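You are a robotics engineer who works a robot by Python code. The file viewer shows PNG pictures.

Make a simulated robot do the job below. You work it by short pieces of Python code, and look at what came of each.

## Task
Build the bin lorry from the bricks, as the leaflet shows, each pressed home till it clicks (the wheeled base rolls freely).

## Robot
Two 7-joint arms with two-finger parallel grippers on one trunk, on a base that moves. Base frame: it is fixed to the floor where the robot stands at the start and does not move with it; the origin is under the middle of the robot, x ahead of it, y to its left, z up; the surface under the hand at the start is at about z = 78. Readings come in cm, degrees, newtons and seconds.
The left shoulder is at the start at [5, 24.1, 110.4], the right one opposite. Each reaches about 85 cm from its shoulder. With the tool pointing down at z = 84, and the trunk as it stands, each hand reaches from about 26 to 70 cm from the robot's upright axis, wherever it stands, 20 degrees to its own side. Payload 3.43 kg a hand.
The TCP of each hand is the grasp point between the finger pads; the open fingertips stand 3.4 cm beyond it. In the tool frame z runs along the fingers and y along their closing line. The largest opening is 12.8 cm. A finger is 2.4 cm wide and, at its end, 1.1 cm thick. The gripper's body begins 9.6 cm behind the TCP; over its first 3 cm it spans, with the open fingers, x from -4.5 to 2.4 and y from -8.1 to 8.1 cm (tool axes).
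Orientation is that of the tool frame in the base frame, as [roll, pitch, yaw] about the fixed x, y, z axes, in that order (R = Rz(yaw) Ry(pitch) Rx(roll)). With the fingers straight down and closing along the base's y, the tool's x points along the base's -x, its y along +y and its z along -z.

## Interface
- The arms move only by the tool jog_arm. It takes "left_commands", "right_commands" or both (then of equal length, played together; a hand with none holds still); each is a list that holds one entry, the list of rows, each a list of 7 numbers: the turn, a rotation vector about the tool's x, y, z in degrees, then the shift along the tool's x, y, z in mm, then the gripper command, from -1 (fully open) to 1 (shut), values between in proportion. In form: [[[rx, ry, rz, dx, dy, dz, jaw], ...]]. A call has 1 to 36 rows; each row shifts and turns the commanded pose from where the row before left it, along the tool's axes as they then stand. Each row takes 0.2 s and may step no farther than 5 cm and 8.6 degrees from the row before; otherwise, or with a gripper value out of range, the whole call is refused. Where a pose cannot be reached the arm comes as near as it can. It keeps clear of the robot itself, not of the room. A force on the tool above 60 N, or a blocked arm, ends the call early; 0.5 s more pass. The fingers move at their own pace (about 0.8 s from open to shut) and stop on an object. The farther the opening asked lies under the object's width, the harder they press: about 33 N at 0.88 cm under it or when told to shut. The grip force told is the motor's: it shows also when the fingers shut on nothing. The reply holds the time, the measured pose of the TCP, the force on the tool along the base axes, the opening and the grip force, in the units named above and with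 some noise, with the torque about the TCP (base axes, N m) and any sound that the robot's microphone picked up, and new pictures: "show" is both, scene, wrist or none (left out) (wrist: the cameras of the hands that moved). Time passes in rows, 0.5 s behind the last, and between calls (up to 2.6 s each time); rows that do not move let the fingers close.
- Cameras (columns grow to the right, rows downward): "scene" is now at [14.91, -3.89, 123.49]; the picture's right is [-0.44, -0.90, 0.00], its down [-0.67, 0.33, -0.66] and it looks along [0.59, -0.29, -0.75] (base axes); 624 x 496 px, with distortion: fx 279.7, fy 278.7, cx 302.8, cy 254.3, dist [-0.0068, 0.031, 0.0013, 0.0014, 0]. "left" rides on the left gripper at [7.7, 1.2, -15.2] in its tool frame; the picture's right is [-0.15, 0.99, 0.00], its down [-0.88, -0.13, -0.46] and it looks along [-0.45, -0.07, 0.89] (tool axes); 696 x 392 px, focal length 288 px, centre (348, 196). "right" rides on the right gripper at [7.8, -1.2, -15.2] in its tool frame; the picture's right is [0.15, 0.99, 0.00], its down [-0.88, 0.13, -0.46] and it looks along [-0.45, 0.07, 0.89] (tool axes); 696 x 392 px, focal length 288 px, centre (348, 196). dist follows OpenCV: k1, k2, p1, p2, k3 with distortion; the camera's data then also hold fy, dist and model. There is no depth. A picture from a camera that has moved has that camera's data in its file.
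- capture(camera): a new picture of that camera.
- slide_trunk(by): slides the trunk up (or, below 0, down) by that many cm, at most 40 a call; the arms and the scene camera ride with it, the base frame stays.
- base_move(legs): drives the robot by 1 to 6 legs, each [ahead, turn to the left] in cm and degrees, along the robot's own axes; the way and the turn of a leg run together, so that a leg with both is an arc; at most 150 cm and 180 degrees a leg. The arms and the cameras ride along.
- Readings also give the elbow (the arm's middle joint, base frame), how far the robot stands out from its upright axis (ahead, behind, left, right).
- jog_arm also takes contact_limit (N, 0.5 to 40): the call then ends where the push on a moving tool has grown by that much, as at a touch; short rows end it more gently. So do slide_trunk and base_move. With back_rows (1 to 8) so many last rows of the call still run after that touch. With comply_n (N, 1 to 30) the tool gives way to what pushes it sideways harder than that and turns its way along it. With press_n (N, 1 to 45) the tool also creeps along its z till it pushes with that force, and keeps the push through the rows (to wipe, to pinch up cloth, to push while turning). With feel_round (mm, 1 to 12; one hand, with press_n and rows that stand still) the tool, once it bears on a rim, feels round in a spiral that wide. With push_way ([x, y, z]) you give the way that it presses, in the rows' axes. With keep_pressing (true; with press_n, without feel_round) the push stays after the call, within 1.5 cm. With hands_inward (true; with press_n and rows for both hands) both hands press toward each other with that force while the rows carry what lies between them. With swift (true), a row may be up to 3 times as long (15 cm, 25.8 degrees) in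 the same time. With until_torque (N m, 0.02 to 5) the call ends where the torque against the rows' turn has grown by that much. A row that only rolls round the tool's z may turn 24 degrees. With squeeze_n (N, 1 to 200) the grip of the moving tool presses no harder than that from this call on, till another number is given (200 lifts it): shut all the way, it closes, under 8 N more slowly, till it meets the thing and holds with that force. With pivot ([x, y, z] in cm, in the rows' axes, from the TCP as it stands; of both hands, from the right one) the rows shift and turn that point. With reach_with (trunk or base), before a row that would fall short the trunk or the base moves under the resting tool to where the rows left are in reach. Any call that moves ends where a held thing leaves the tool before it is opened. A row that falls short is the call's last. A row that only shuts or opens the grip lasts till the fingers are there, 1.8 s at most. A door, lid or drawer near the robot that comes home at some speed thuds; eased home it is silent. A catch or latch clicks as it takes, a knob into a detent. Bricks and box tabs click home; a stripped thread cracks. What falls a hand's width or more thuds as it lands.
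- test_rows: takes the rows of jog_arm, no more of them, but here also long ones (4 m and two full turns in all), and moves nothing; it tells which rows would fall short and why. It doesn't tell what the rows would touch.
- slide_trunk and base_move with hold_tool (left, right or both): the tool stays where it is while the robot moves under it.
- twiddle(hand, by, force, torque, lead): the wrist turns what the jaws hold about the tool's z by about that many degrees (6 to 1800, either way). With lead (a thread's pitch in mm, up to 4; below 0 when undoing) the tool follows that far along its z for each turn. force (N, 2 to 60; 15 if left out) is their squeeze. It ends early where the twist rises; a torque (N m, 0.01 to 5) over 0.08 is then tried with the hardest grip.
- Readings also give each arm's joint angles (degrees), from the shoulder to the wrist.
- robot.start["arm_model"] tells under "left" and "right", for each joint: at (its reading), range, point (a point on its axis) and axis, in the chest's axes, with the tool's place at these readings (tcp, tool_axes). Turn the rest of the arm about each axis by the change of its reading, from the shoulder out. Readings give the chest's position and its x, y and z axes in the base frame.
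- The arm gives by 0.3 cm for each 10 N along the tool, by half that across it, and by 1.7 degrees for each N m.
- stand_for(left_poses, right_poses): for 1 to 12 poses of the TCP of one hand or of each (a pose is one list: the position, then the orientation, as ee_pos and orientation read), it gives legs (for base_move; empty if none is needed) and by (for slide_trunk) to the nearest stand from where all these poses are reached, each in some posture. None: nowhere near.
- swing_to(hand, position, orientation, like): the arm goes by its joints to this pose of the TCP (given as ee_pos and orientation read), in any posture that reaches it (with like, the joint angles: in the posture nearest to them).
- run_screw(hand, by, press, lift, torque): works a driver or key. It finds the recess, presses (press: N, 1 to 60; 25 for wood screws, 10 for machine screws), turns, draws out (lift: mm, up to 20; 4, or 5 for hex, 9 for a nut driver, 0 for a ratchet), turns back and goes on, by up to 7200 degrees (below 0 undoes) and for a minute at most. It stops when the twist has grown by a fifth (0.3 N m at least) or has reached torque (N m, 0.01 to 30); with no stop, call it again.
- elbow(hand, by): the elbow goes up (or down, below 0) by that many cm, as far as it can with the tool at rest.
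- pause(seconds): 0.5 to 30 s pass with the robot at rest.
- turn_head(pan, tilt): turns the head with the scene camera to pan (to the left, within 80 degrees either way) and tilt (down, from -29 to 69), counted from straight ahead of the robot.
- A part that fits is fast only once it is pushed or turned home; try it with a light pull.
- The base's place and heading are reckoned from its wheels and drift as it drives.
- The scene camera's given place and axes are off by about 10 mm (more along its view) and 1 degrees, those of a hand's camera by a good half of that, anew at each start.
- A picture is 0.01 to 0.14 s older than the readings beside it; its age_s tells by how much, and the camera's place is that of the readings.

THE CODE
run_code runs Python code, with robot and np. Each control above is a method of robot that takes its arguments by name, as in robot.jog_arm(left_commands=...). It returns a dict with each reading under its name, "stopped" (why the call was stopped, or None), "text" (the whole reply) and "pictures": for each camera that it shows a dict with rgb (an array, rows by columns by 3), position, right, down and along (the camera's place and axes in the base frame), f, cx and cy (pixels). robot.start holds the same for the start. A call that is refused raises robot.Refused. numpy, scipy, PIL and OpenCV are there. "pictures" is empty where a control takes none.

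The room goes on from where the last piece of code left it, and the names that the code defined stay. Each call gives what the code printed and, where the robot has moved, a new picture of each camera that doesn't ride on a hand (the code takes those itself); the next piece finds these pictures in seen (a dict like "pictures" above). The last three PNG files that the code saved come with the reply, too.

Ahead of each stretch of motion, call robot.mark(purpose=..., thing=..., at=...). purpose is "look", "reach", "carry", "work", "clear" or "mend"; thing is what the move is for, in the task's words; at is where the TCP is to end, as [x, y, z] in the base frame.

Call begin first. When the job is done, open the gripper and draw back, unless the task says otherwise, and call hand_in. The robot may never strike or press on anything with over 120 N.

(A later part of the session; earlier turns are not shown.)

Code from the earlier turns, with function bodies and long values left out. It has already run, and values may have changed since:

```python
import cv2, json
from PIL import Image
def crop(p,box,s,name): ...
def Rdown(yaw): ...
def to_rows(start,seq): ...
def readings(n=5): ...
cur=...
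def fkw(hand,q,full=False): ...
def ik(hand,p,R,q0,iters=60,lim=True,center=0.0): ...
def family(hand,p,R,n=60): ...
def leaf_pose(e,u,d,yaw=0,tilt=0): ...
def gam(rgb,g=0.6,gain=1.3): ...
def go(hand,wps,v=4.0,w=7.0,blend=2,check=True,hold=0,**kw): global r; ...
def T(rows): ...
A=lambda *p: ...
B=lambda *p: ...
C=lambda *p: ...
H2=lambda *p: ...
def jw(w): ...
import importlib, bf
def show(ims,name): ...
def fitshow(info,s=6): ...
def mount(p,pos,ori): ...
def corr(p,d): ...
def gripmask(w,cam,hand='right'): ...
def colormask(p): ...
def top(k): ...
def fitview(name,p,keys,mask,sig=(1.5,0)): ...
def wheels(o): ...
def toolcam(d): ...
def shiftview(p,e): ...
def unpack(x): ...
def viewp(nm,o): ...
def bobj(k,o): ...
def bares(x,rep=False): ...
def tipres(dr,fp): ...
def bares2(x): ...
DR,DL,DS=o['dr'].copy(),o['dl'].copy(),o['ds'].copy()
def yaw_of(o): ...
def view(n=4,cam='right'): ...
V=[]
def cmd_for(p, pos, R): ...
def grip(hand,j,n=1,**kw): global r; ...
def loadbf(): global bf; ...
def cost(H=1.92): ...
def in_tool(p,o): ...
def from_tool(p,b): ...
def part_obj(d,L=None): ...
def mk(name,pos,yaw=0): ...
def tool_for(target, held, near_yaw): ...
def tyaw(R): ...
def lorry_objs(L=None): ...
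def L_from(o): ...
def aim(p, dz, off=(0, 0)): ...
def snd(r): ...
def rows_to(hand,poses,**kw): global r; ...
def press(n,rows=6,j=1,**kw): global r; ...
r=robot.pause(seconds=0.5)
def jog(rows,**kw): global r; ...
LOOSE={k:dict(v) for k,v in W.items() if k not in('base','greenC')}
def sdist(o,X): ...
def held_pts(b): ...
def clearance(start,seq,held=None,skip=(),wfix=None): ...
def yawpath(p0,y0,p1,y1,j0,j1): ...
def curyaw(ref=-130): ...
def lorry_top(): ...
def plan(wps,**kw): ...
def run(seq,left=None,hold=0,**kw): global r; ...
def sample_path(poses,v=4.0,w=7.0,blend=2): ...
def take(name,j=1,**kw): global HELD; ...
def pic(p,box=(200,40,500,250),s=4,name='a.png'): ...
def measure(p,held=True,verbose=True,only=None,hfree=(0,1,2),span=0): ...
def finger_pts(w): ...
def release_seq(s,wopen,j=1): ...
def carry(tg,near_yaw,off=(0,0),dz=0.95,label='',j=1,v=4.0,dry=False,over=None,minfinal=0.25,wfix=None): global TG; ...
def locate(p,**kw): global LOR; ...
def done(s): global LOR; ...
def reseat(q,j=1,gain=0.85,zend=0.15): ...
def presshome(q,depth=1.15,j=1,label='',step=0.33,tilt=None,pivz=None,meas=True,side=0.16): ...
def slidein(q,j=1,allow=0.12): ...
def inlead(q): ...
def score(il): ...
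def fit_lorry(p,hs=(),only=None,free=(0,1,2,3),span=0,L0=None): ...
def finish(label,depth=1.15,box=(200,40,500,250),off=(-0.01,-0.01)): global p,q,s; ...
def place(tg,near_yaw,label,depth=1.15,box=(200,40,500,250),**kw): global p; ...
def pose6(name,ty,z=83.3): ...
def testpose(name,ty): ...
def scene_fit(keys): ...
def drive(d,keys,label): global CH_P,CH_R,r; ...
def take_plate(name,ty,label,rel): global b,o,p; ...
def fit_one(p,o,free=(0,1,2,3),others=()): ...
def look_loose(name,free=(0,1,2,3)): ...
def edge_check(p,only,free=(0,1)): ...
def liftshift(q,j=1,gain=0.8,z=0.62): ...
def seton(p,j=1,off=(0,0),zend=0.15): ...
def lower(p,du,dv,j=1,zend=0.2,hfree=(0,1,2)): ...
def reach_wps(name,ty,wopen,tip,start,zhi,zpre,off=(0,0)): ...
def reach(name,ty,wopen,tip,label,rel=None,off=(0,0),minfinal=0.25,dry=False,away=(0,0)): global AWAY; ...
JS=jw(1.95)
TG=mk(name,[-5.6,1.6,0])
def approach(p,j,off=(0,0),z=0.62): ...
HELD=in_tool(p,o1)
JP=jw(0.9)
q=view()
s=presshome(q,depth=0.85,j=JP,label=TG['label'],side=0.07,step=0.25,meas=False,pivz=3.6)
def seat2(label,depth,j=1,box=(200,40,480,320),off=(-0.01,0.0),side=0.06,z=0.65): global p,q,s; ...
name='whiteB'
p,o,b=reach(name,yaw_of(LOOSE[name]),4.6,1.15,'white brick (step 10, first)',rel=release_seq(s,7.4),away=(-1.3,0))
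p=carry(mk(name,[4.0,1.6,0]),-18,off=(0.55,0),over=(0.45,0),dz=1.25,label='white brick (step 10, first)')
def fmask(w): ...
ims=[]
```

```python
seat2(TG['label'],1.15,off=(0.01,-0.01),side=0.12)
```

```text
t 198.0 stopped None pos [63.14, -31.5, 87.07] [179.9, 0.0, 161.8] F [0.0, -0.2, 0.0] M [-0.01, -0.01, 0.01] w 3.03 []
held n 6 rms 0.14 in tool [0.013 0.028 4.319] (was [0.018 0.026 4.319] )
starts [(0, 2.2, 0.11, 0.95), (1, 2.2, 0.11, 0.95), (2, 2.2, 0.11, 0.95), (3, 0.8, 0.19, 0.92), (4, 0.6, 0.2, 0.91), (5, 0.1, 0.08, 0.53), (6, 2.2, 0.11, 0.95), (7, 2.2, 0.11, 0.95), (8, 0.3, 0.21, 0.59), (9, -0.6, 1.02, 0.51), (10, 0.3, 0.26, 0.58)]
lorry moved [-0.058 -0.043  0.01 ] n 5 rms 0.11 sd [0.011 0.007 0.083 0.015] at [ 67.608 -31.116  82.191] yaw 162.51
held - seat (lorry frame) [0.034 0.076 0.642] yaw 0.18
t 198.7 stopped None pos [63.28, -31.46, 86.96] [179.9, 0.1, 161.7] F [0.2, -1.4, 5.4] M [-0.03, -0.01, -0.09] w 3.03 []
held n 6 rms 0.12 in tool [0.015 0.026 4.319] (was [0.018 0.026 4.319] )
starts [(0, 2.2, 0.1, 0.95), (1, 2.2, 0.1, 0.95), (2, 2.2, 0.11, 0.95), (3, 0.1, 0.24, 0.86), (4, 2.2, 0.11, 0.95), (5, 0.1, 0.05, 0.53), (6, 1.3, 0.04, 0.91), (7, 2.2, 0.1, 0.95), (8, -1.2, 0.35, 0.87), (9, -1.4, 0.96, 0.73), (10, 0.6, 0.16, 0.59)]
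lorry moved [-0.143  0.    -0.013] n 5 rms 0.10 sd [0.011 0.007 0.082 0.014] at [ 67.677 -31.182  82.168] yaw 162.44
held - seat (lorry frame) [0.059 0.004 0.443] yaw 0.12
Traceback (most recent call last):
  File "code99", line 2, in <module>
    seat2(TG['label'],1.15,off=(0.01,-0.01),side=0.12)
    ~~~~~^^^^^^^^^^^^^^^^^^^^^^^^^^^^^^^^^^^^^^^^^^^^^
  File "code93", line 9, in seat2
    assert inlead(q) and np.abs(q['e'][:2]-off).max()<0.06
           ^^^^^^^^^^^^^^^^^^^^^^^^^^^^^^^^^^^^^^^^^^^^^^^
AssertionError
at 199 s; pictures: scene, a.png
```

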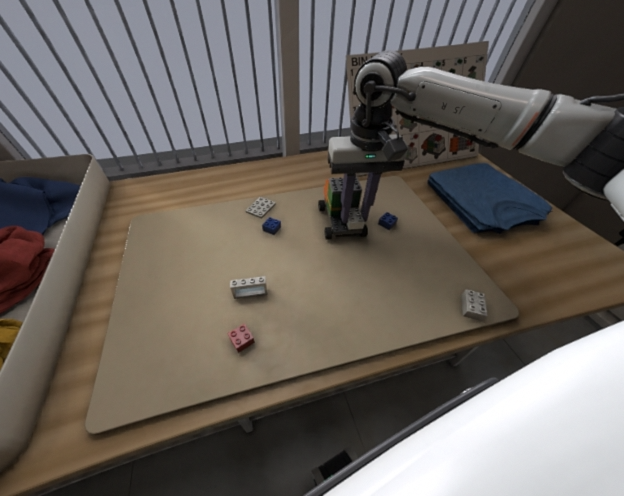

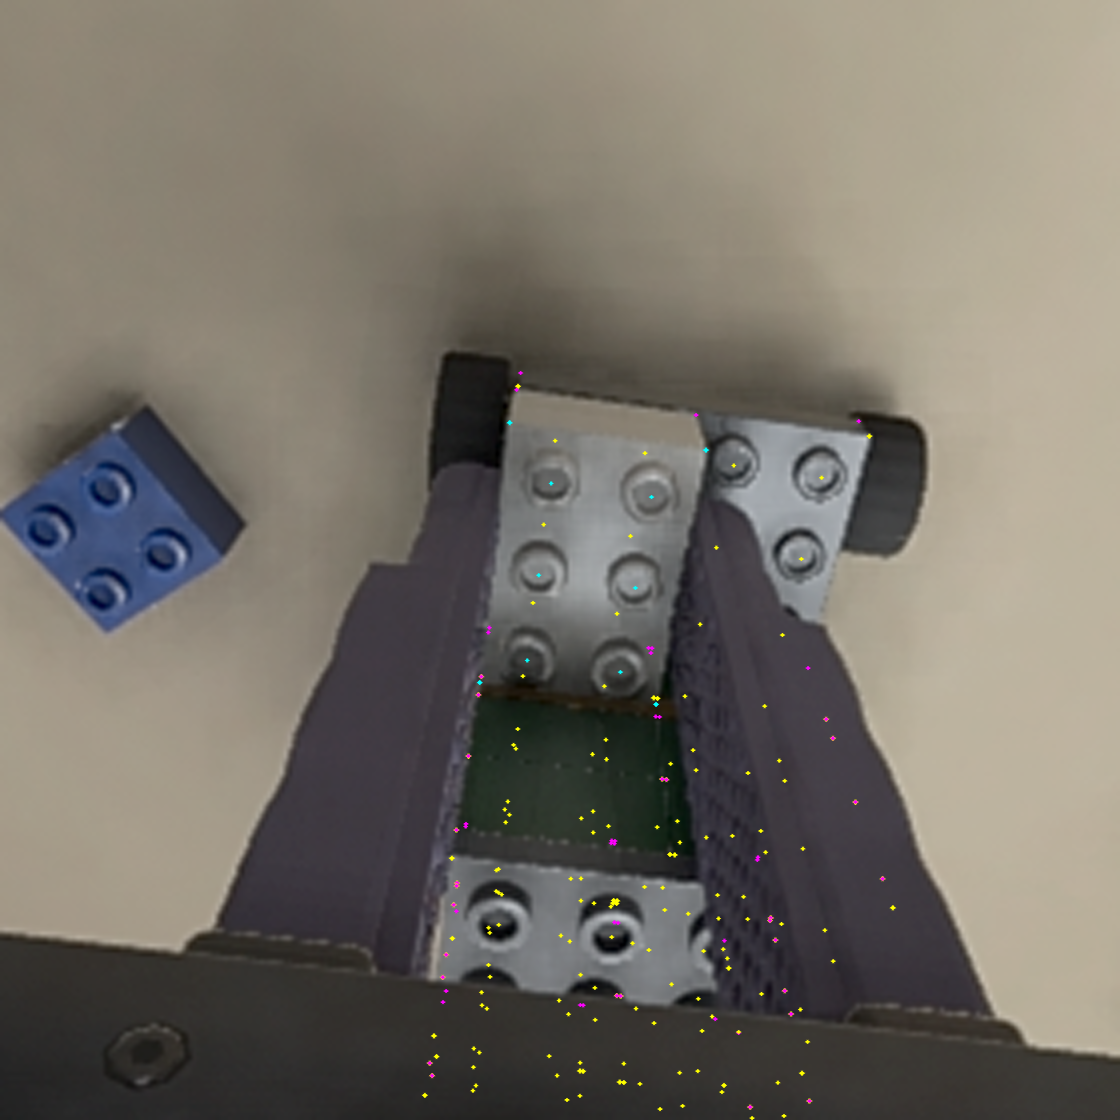

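```python
def slant(q,du,j=1,dv=0.0,lift=True,zend=0.2):
    c=cur['right']; Rl=q['L']['R']; z=q['z0']; ps=[(0,0.6)] if lift else []
    ps+=[(0.35,0.57),(0.6,0.49),(0.82,0.37),(1,zend)]
    rows_to('right',[(c[0]+Rl@[du*a,dv*min(1,a*2),0]+[0,0,v-z],c[1],j) for a,v in ps])
    s=view(); measure(s); s['z0']=zend; return s
q=slant(q,-0.17); pic(q,(200,40,480,320))
assert inlead(q)
s=presshome(q,depth=1.15,label=TG['label'],side=0.12,step=0.3); pic(s,(200,40,480,320)); print('CLICK',s['click'])
```

```text
t 200.0 stopped None pos [63.4, -31.41, 86.92] [179.9, 0.1, 161.8] F [-0.2, -0.4, 3.6] M [0.02, 0.05, -0.03] w 3.03 []
held n 6 rms 0.11 in tool [0.014 0.027 4.319] (was [0.018 0.026 4.319] )
starts [(0, 0.9, 0.17, 0.92), (1, 2.2, 0.1, 0.95), (3, -0.8, 1.22, 0.79), (4, 2.2, 0.1, 0.95), (5, -0.3, 0.24, 0.47), (6, -0.2, 0.55, 0.86), (7, 2.2, 0.1, 0.95), (8, 2.2, 0.09, 0.95), (9, -0.9, 0.54, 0.57), (10, 1.0, 0.21, 0.91)]
lorry moved [-0.235 -0.069  0.026] n 5 rms 0.10 sd [0.01  0.007 0.08  0.014] at [ 67.785 -31.143  82.207] yaw 162.90
held - seat (lorry frame) [0.065 0.013 0.446] yaw -0.25
Traceback (most recent call last):
  File "code100", line 8, in <module>
    assert inlead(q)
           ~~~~~~^^^
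AssertionError
at 200 s; pictures: scene, a.png
```

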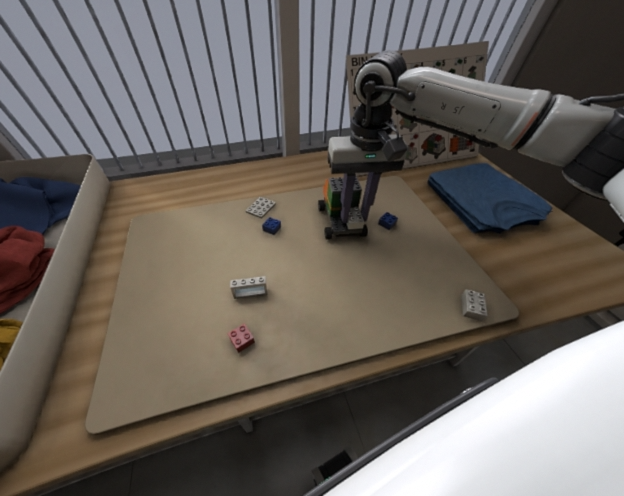

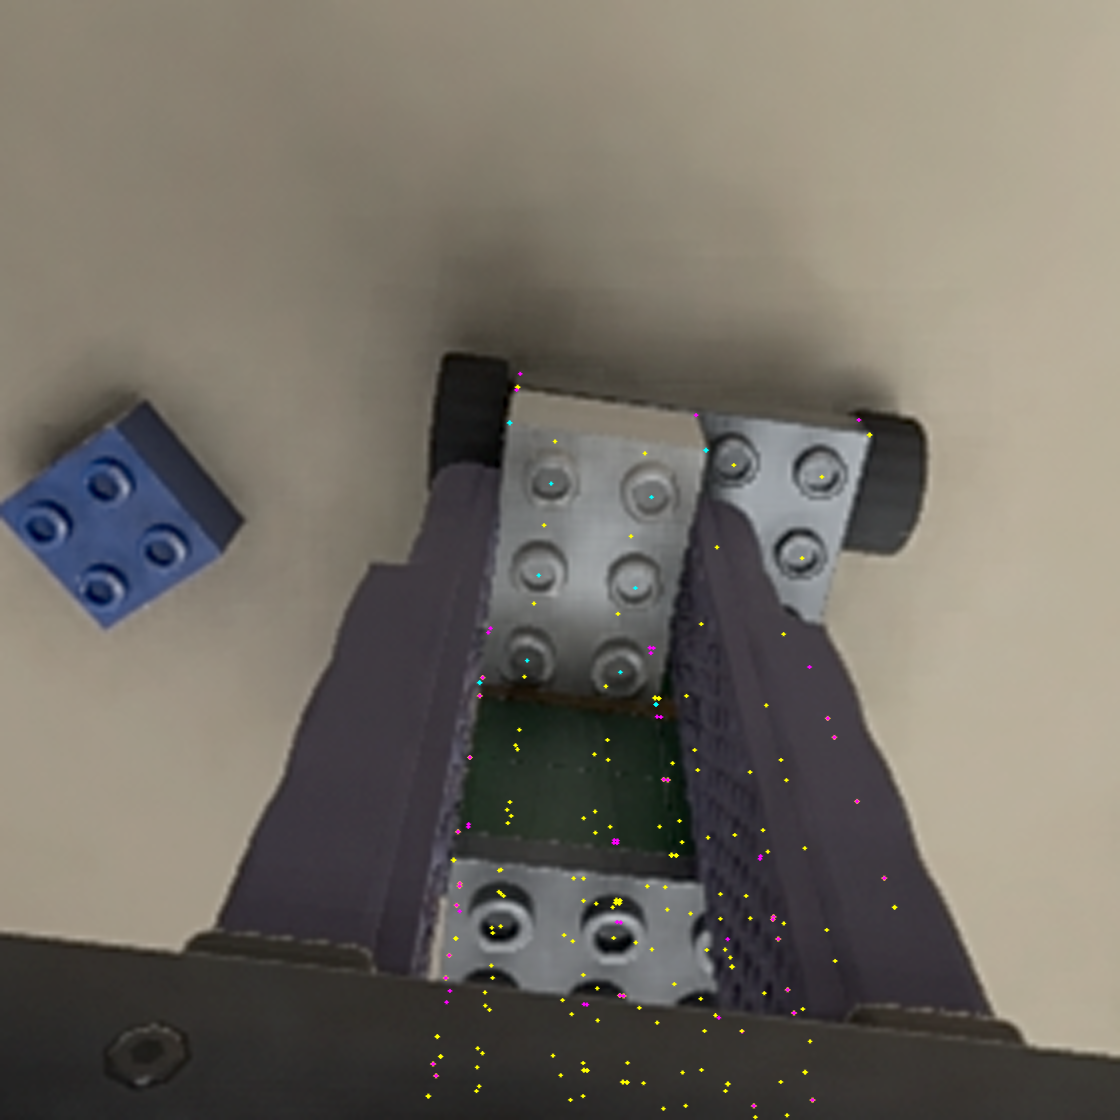

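```python
s=presshome(q,depth=1.1,label=TG['label'],side=0.12,step=0.3); pic(s,(200,40,480,320)); print('CLICK',s['click'])
```

```text
t 201.3 stopped None pos [63.45, -31.52, 86.54] [179.9, -0.1, 162.0] F [-1.0, -1.8, 21.6] M [-0.19, 0.03, 0.05] w 3.03 ['heard: click']
held n 6 rms 0.18 in tool [0.044 0.021 4.244] (was [0.018 0.026 4.319] )
starts [(0, 0.9, 0.2, 0.91), (1, 2.2, 0.08, 0.95), (3, -0.5, 0.66, 0.71), (4, 2.2, 0.08, 0.95), (5, -0.5, 0.22, 0.56), (6, 0.4, 0.38, 0.73), (7, 2.2, 0.08, 0.95), (8, 2.2, 0.08, 0.95), (9, -0.5, 0.47, 0.55), (10, 0.4, 0.22, 0.89)]
lorry moved [-0.255 -0.119  0.034] n 5 rms 0.08 sd [0.01  0.006 0.074 0.013] at [ 67.819 -31.102  82.215] yaw 162.83
held - seat (lorry frame) [0.071 0.006 0.134] yaw 0.01
lean [ 0.265  0.09  -0.   ]
CLICK True
at 201 s; pictures: scene, a.png
```

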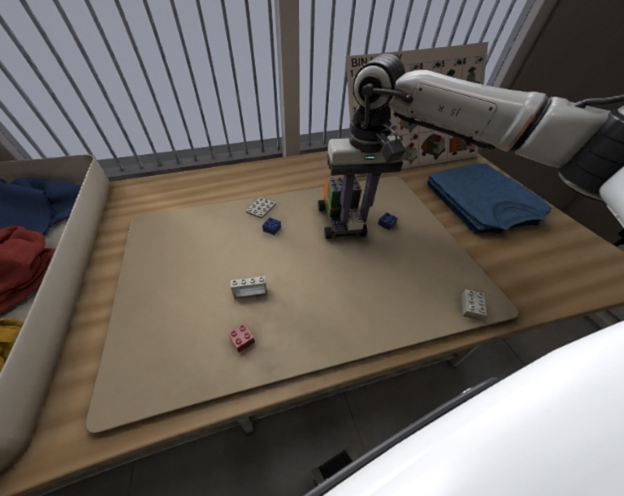

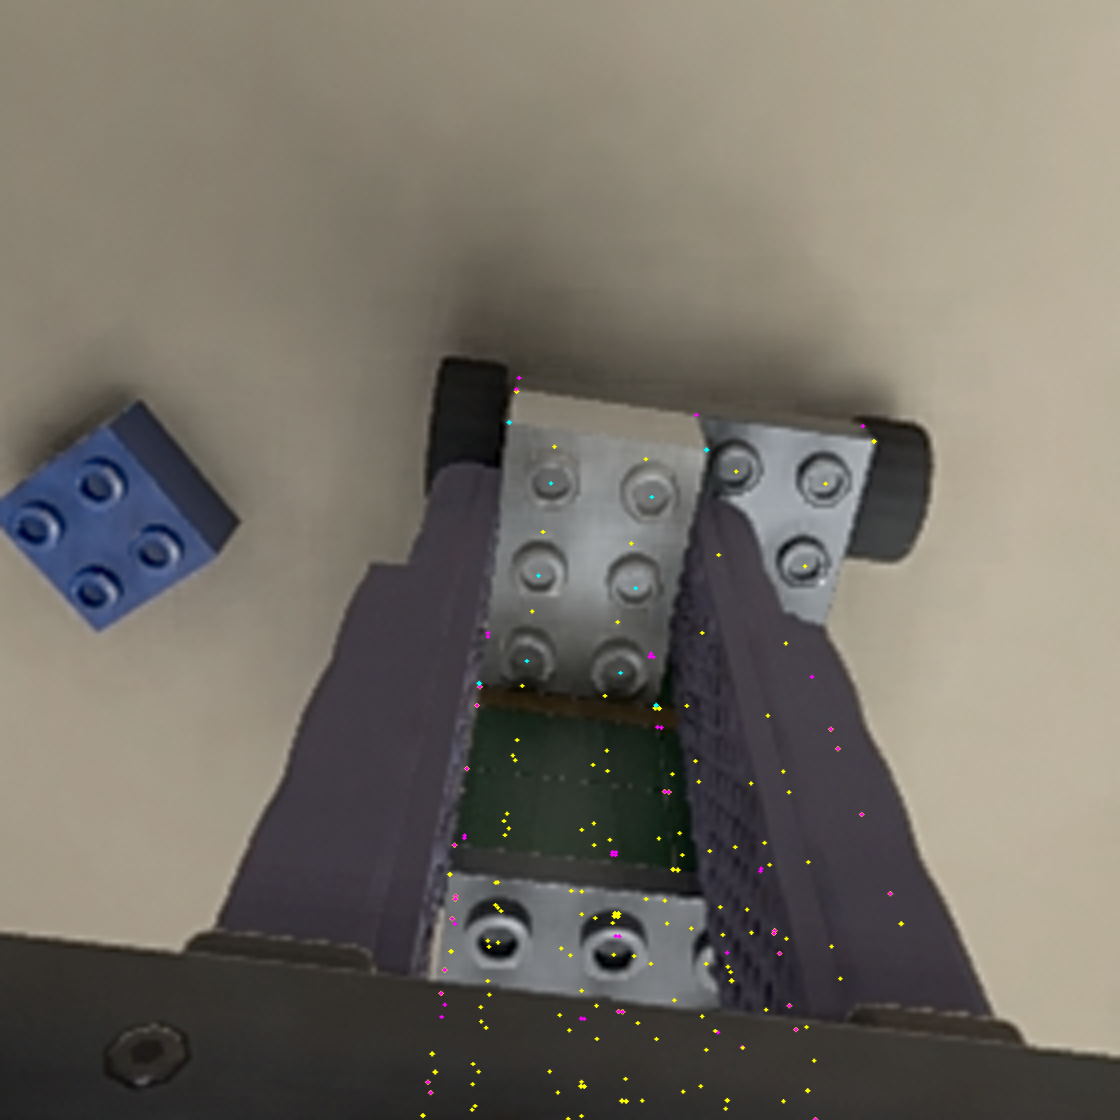

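```python
done(s)
name='whiteA'
p,o,b=reach(name,yaw_of(LOOSE[name]),3.3,3.0,'white brick (step 10, second)',rel=release_seq(s,4.2),off=(-0.8,0),away=(1.2,0))
Image.fromarray(bf.overlay(p,[o],[250,70,450,240],5)).save('a.png')
```

```text
extra 0 travel (2.59, 'whiteA') start [(0.42, 'whiteB'), (0.42, 'whiteB'), (1.48, 'gplate'), (1.82, 'gplate'), (2.77, 'gplate')] end [(4.34, 'whiteA'), (2.59, 'whiteA'), (1.14, 'whiteA'), (0.63, 'whiteA')]
rows 5 t 203.0 stopped None pos [63.05, -31.25, 89.05] err [-0.15  0.02 -0.18] [ 0.1 -0.  -0.2] F [-0.1, 0.3, -1.0] w 4.25 0.1 q [82.6, 54.2, -75.9, 87.3, -94.6, 97.8, -127.0] []
rows 12 t 205.8 stopped None pos [36.62, -41.09, 85.18] err [-0.23  0.1  -0.39] [-0.   0.1 -0.3] F [0.5, -0.2, 0.4] w 3.34 0.1 q [75.3, 110.2, -82.7, 136.3, -91.1, 81.9, -109.3] []
whiteA [ 37.419 -41.634  79.019] yaw -41.4 n 6 rms 0.09 q 0.91 in tool [-0.915  0.136  6.08 ] yaw -0.20
at 206 s; pictures: scene, a.png
```

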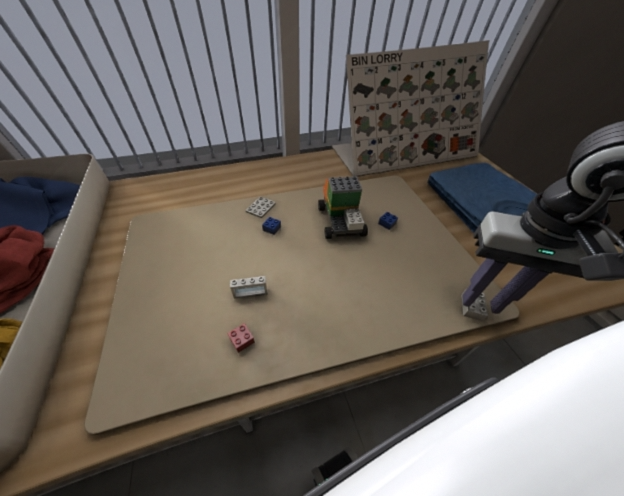

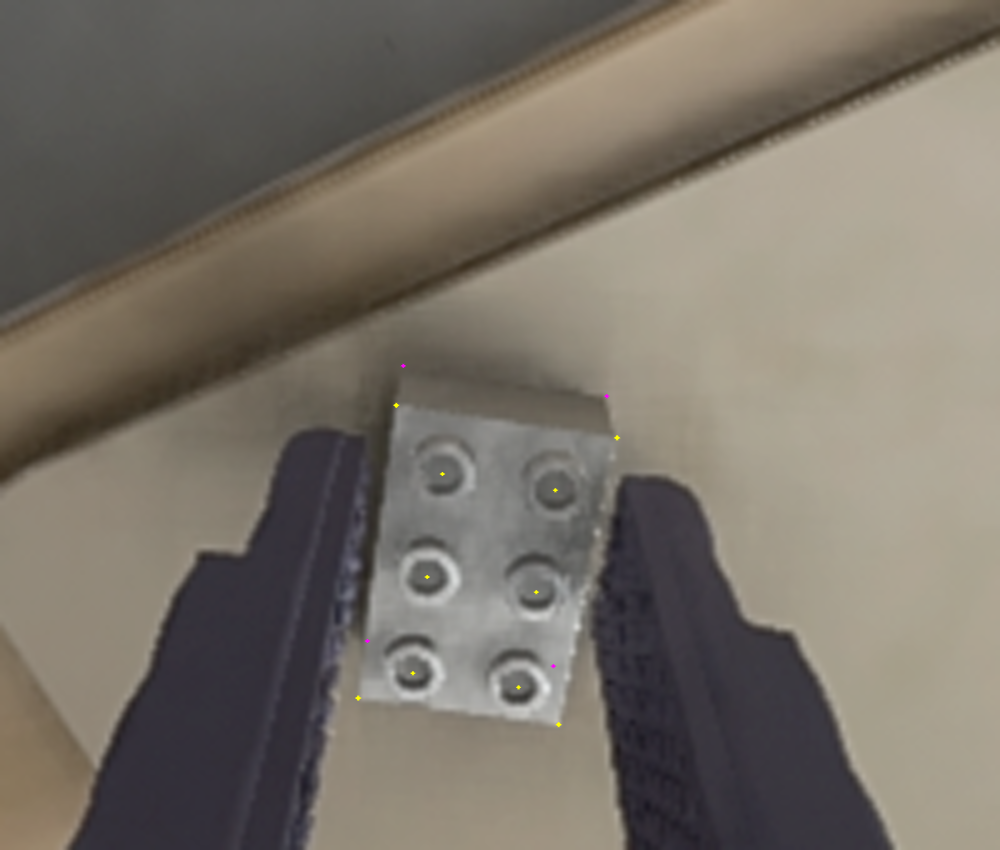

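```python
c=cur['right']; d=c[1]@[-0.08,0.07,0]
rows_to('right',[(c[0]+d-[0,0,z],c[1],jw(2.95)) for z in(0.12,0.42,0.6,0.7)])
p,o,b=look_loose(name)
assert 5.35<b['t'][2]<5.62 and abs(b['t'][1])<0.17
c=cur['right']
rows_to('right',[(c[0]+[0,0,0.0],c[1],JS)]); print(r['right_grasp_force'])
p=view(); o1,i_=fit_one(p,LOOSE[name],(0,1,2,3)); print(in_tool(p,o1)['t'],i_['n'],i_['rms'],yaw_of(in_tool(p,o1)))
Image.fromarray(bf.overlay(p,[o1],[250,70,450,240],5)).save('a.png')
```

```text
t 206.7 stopped None pos [36.7, -41.05, 84.47] [-179.9, -0.1, 138.6] F [0.1, 0.1, 0.3] M [0.01, -0.04, 0.02] w 2.94 []
whiteA [ 37.379 -41.599  79.149] yaw -41.3 n 6 rms 0.12 q 0.89 in tool [-0.741  0.01   5.426] yaw -0.27
t 207.6 stopped None pos [36.69, -41.04, 84.47] [-179.9, -0.1, 138.6] F [-0.8, 0.5, 0.2] M [0.0, -0.03, -0.01] w 2.49 []
19.4
[-0.763  0.014  5.46 ] 6 0.17343793124893475 179.73834608904573
at 208 s; pictures: scene, a.png
```

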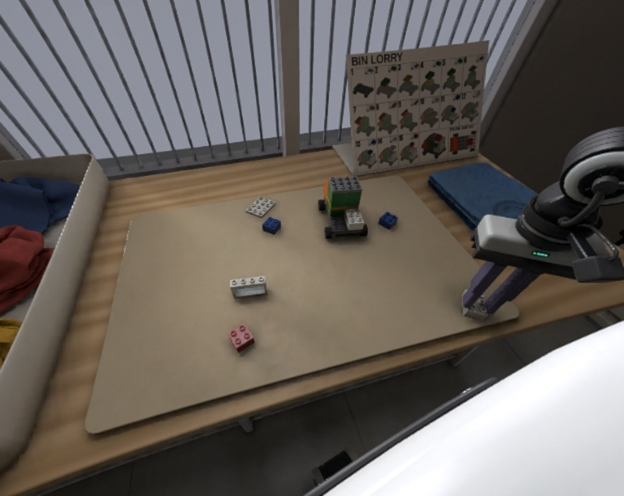

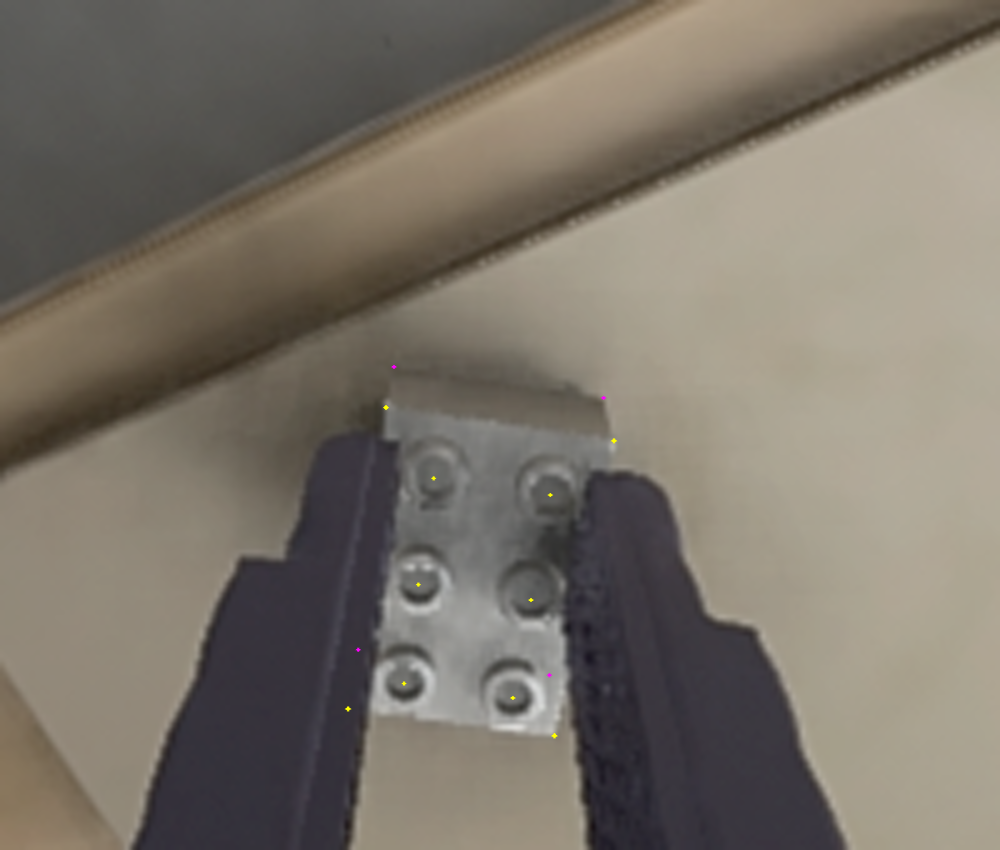

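```python
def setz(b,z):
    ray_=b['t']+b['R']@[0,0,b['H']+.38]-np.array(toolcam(DR)['position']); b=dict(b); b['t']=b['t']+ray_/ray_[2]*(z-b['t'][2]); return b
HELD=setz(in_tool(p,o1),5.53); del LOOSE[name]; print(HELD['t'])
p=carry(mk(name,[4.0,-1.6,0]),-18,off=(0.45,-0.5),over=(0.45,-0.3),dz=1.3,label='white brick (step 10, second)',j=JS,v=3.5)
print(p['il']['names']); pic(p,(200,40,480,320))
```

```text
[-0.795  0.019  5.53 ]
extra 0 rows 17 travel (2.81, 'gplate') start [(99, ''), (99, '')] end [(1.25, 'gplate'), (0.94, 'gplate'), (0.92, 'greenA'), (0.76, 'whiteB'), (0.57, 'greenB'), (0.49, 'greenB')]
rows 18 t 211.9 stopped None pos [63.14, -27.56, 88.75] err [-0.14 -0.04 -0.26] [ 0.2 -0.2 -0.6] F [0.8, 0.3, -0.8] w 2.49 19.5 q [83.9, 50.4, -78.6, 88.4, -94.1, 96.4, -121.9] []
held n 6 rms 0.11 in tool [-0.798  0.025  5.53 ] (was [-0.795  0.019  5.53 ] )
starts [(0, 1.7, 0.06, 0.92), (1, 1.7, 0.06, 0.92), (2, 1.7, 0.06, 0.92), (3, -0.1, 0.27, 0.65), (4, 0.0, 0.22, 0.64), (5, 0.2, 0.5, 0.78), (6, 0.9, 0.54, 0.9), (7, -0.2, 0.78, 0.71), (8, 0.0, 0.21, 0.64), (10, 0.3, 0.16, 0.62)]
lorry moved [-0.001 -0.071  0.021] n 4 rms 0.06 sd [0.01  0.009 0.081 0.018] at [ 67.698 -30.99   82.202] yaw 162.92
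held - seat (lorry frame) [ 0.511 -0.455  0.944] yaw -0.83
['gplate', 'whiteB', 'whiteB', 'whiteB']
at 212 s; pictures: scene, a.png
```

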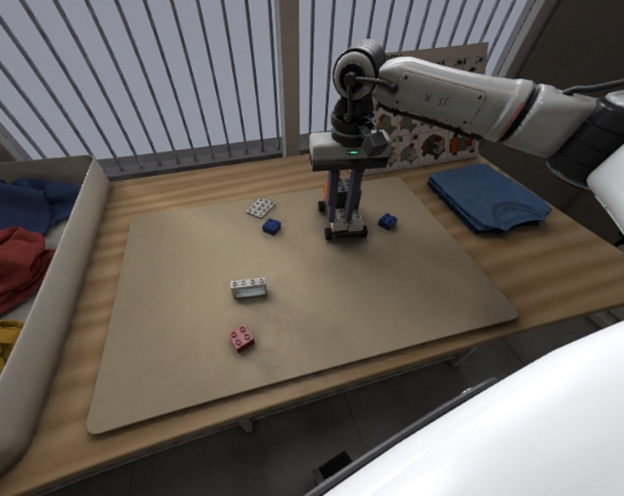

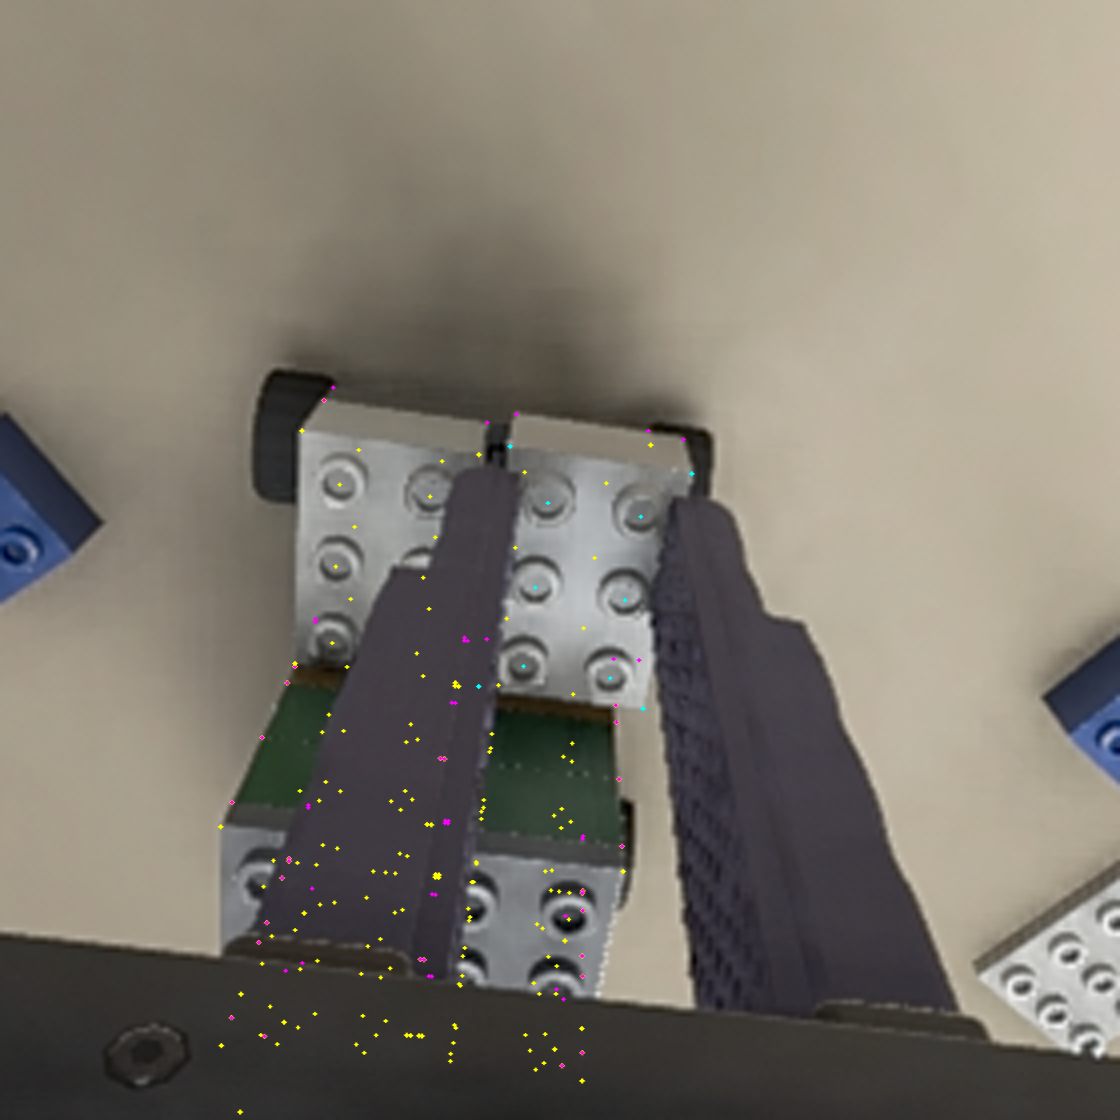

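```python
p=approach(p,JS,(0.02,0.0),z=0.66); pic(p,(200,40,480,320))
```

```text
t 212.8 stopped None pos [63.45, -28.02, 88.48] [179.9, 0.1, 163.0] F [0.6, 0.1, 0.1] M [0.02, -0.05, 0.01] w 2.49 []
held n 6 rms 0.12 in tool [-0.799  0.026  5.53 ] (was [-0.795  0.019  5.53 ] )
starts [(0, 1.7, 0.04, 0.94), (1, 1.7, 0.05, 0.94), (2, 1.7, 0.05, 0.94), (3, -0.2, 0.26, 0.7), (4, 1.0, 0.11, 0.78), (5, 0.2, 0.13, 0.6), (6, -0.5, 0.56, 0.52), (7, 0.6, 0.12, 0.64), (9, -0.4, 0.51, 0.54), (10, 0.3, 0.03, 0.65)]
lorry moved [-0.023  0.219  0.017] n 4 rms 0.04 sd [0.01  0.007 0.079 0.016] at [ 67.655 -31.207  82.198] yaw 163.04
held - seat (lorry frame) [ 0.032 -0.004  0.713] yaw 0.07
at 213 s; pictures: scene, a.png
```

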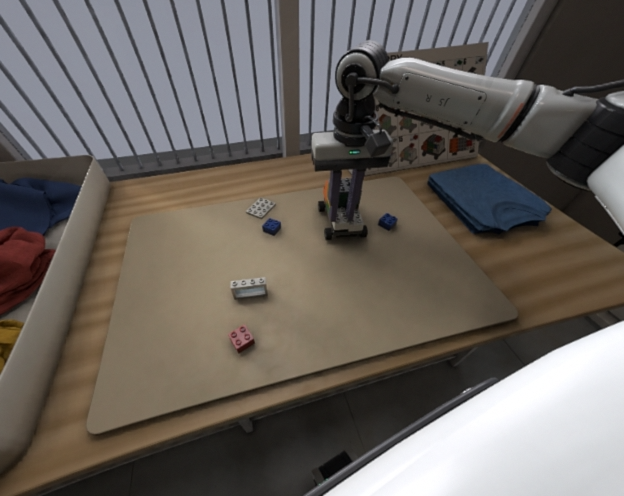

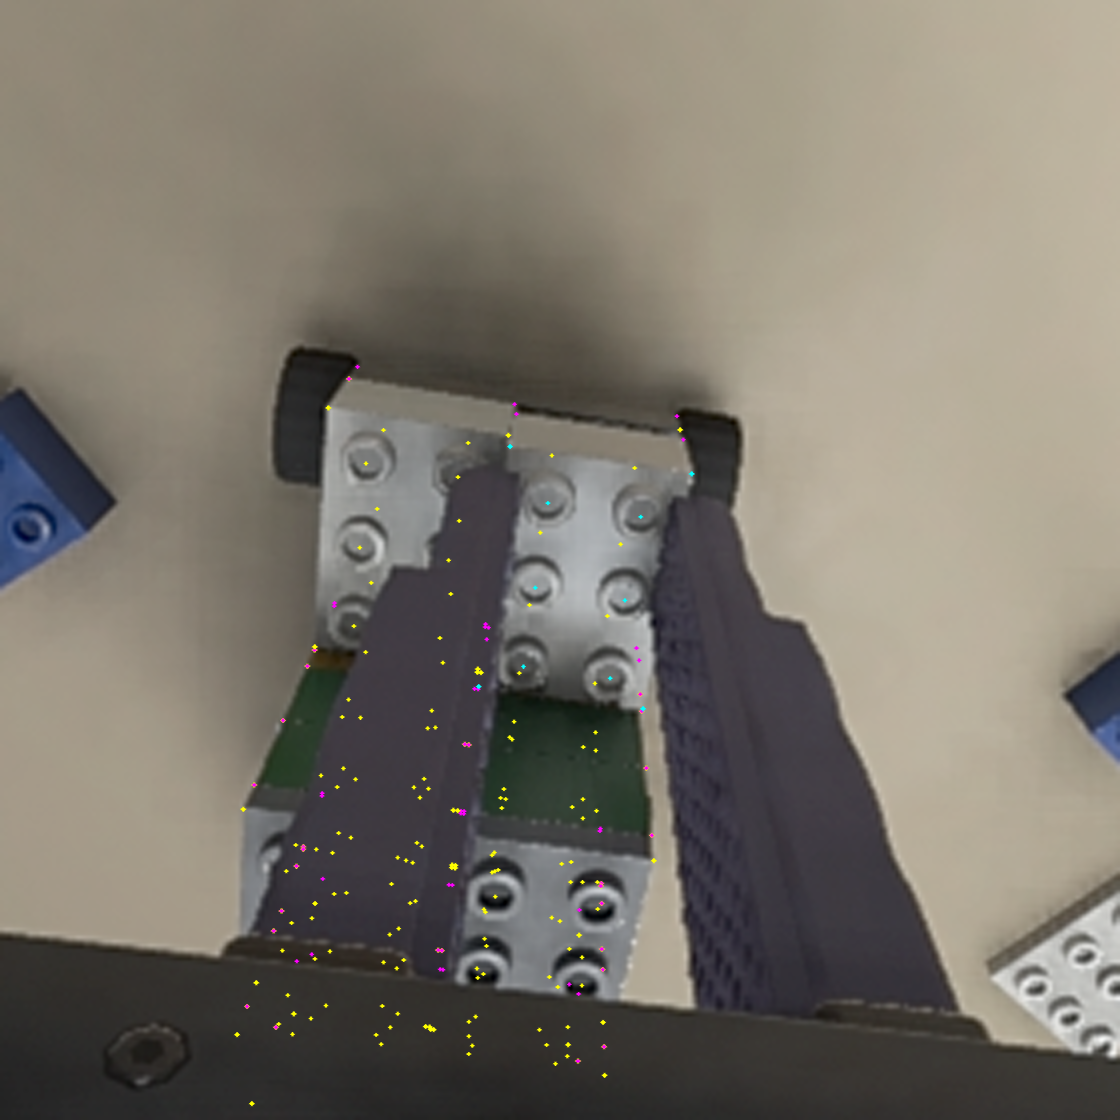

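```python
c=cur['right']; d=p['L']['R']@[-0.05,0.025,0]; z=p['e'][2]
rows_to('right',[(c[0]+d*a+[0,0,v-z],c[1],JS) for a,v in((.5,0.6),(.8,0.45),(1,0.33))])
q=view(); measure(q); q['z0']=0.33; pic(q,(200,40,480,320))
```

```text
t 213.7 stopped None pos [63.61, -28.23, 88.13] [179.9, 0.1, 163.0] F [-0.5, 0.1, -0.1] M [0.01, 0.04, 0.01] w 2.49 []
held n 6 rms 0.12 in tool [-0.799  0.028  5.53 ] (was [-0.795  0.019  5.53 ] )
starts [(0, 1.7, 0.03, 0.93), (1, 1.7, 0.03, 0.93), (2, 1.7, 0.03, 0.93), (3, 0.4, 0.11, 0.58), (4, 0.2, 0.28, 0.67), (5, -0.1, 0.16, 0.59), (6, 0.5, 0.85, 0.88), (7, 0.8, 0.36, 0.84), (8, 1.7, 0.03, 0.93), (9, -0.6, 0.31, 0.43), (10, 0.2, 0.26, 0.67)]
lorry moved [-0.034  0.112  0.063] n 4 rms 0.03 sd [0.01  0.007 0.075 0.015] at [ 67.697 -31.108  82.244] yaw 162.93
held - seat (lorry frame) [-0.002 -0.014  0.338] yaw 0.29
at 214 s; pictures: scene, a.png
```

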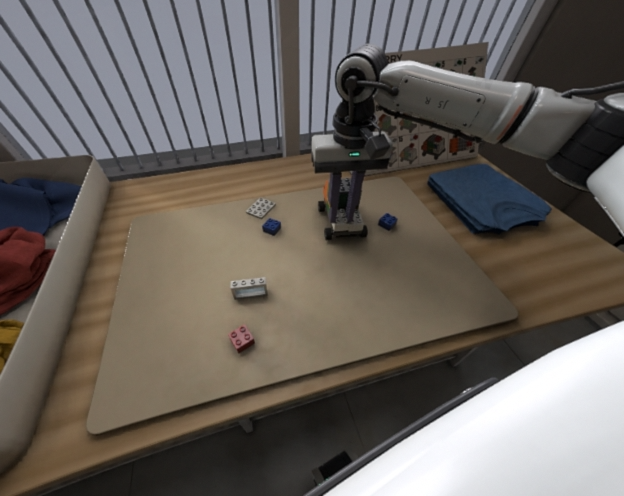

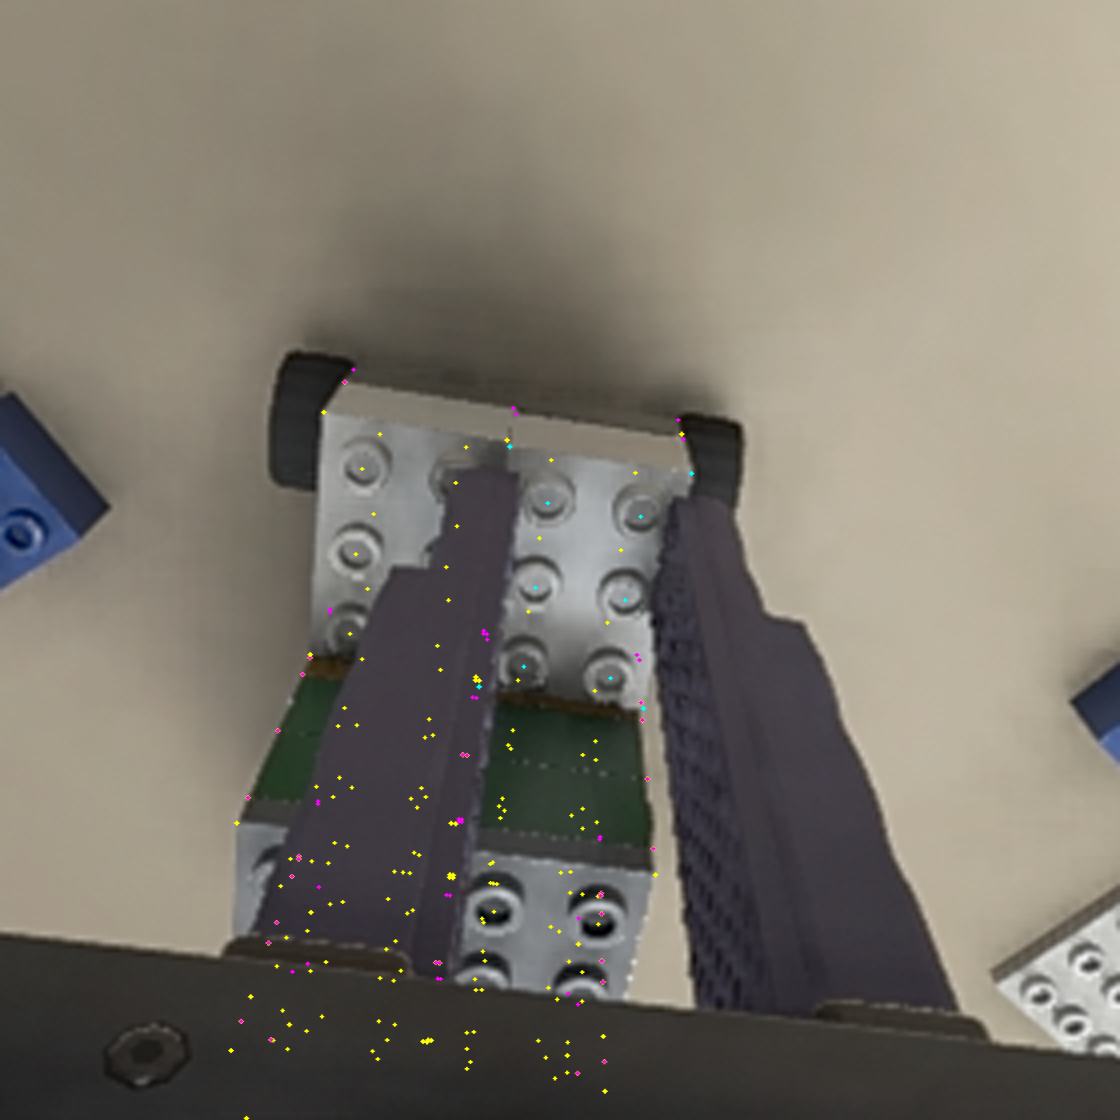

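```python
c=cur['right']; b0=c[0]; du=q['L']['R']@[-0.8,0,0]
robot.mark(purpose='work',thing=TG['label']+': press home with the fingertips',at=(q['pt']+du+[0,0,0.1]).tolist())
rows_to('right',[(b0,c[1],jw(2.8)),(b0+[0,0,0.45],c[1],jw(2.8)),(b0+[0,0,0.9]+du*.4,c[1],jw(2.8)),(b0+[0,0,0.95]+du,c[1],jw(2.8))])
p=view(); HELD['t']+=[0.8,0,0.95]
o1,i_=fit_one(p,from_tool(p,HELD),(0,1,2)); HELD=in_tool(p,o1); print(HELD['t'],i_['n'],i_['rms'])
measure(p); pic(p,(200,40,480,320),name='b.png')
assert abs(p['e'][1])<0.06 and abs(p['e'][0]-(p['e'][2]-0.35)*0.38)<0.08
c=cur['right']
rows_to('right',[(c[0],c[1],JP),(c[0]-[0,0,0.3],c[1],JP),(c[0]-[0,0,0.58],c[1],JP)])
q=view(); q['z0']=0.3
s=presshome(q,depth=1.1,j=JP,label=TG['label'],side=0.12,step=0.28,meas=False,pivz=3.6); print(s['click'])
crop(gam(s['rgb']),(200,40,480,320),4,'a.png')
```

```text
t 214.9 stopped None pos [64.36, -28.49, 89.06] [179.8, 0.0, 163.0] F [-0.2, -0.4, 0.6] M [0.04, -0.02, 0.03] w 2.77 []
[-0.023  0.033  6.48 ] 6 0.16157553943522796
held n 6 rms 0.16 in tool [-0.023  0.034  6.48 ] (was [-0.023  0.033  6.48 ] )
starts [(0, 2.8, 0.07, 0.95)]
lorry moved [0.008 0.164 0.087] n 7 rms 0.07 sd [0.01  0.005 0.056 0.014] at [ 67.642 -31.144  82.268] yaw 163.18
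held - seat (lorry frame) [-0.041 -0.038  0.282] yaw -0.17
t 216.4 stopped None pos [64.23, -28.45, 88.46] [179.9, 0.1, 163.0] F [-0.5, 0.0, 1.8] M [0.0, 0.02, -0.01] w 0.95 []
t 217.7 stopped None pos [64.37, -28.48, 88.08] [180.0, -0.2, 163.1] F [-0.2, -1.5, 18.2] M [-0.12, -0.05, -0.04] w 0.96 ['heard: click']
lean [ 0.139  0.265 -0.   ]
True
at 218 s; pictures: scene, b.png, a.png
```

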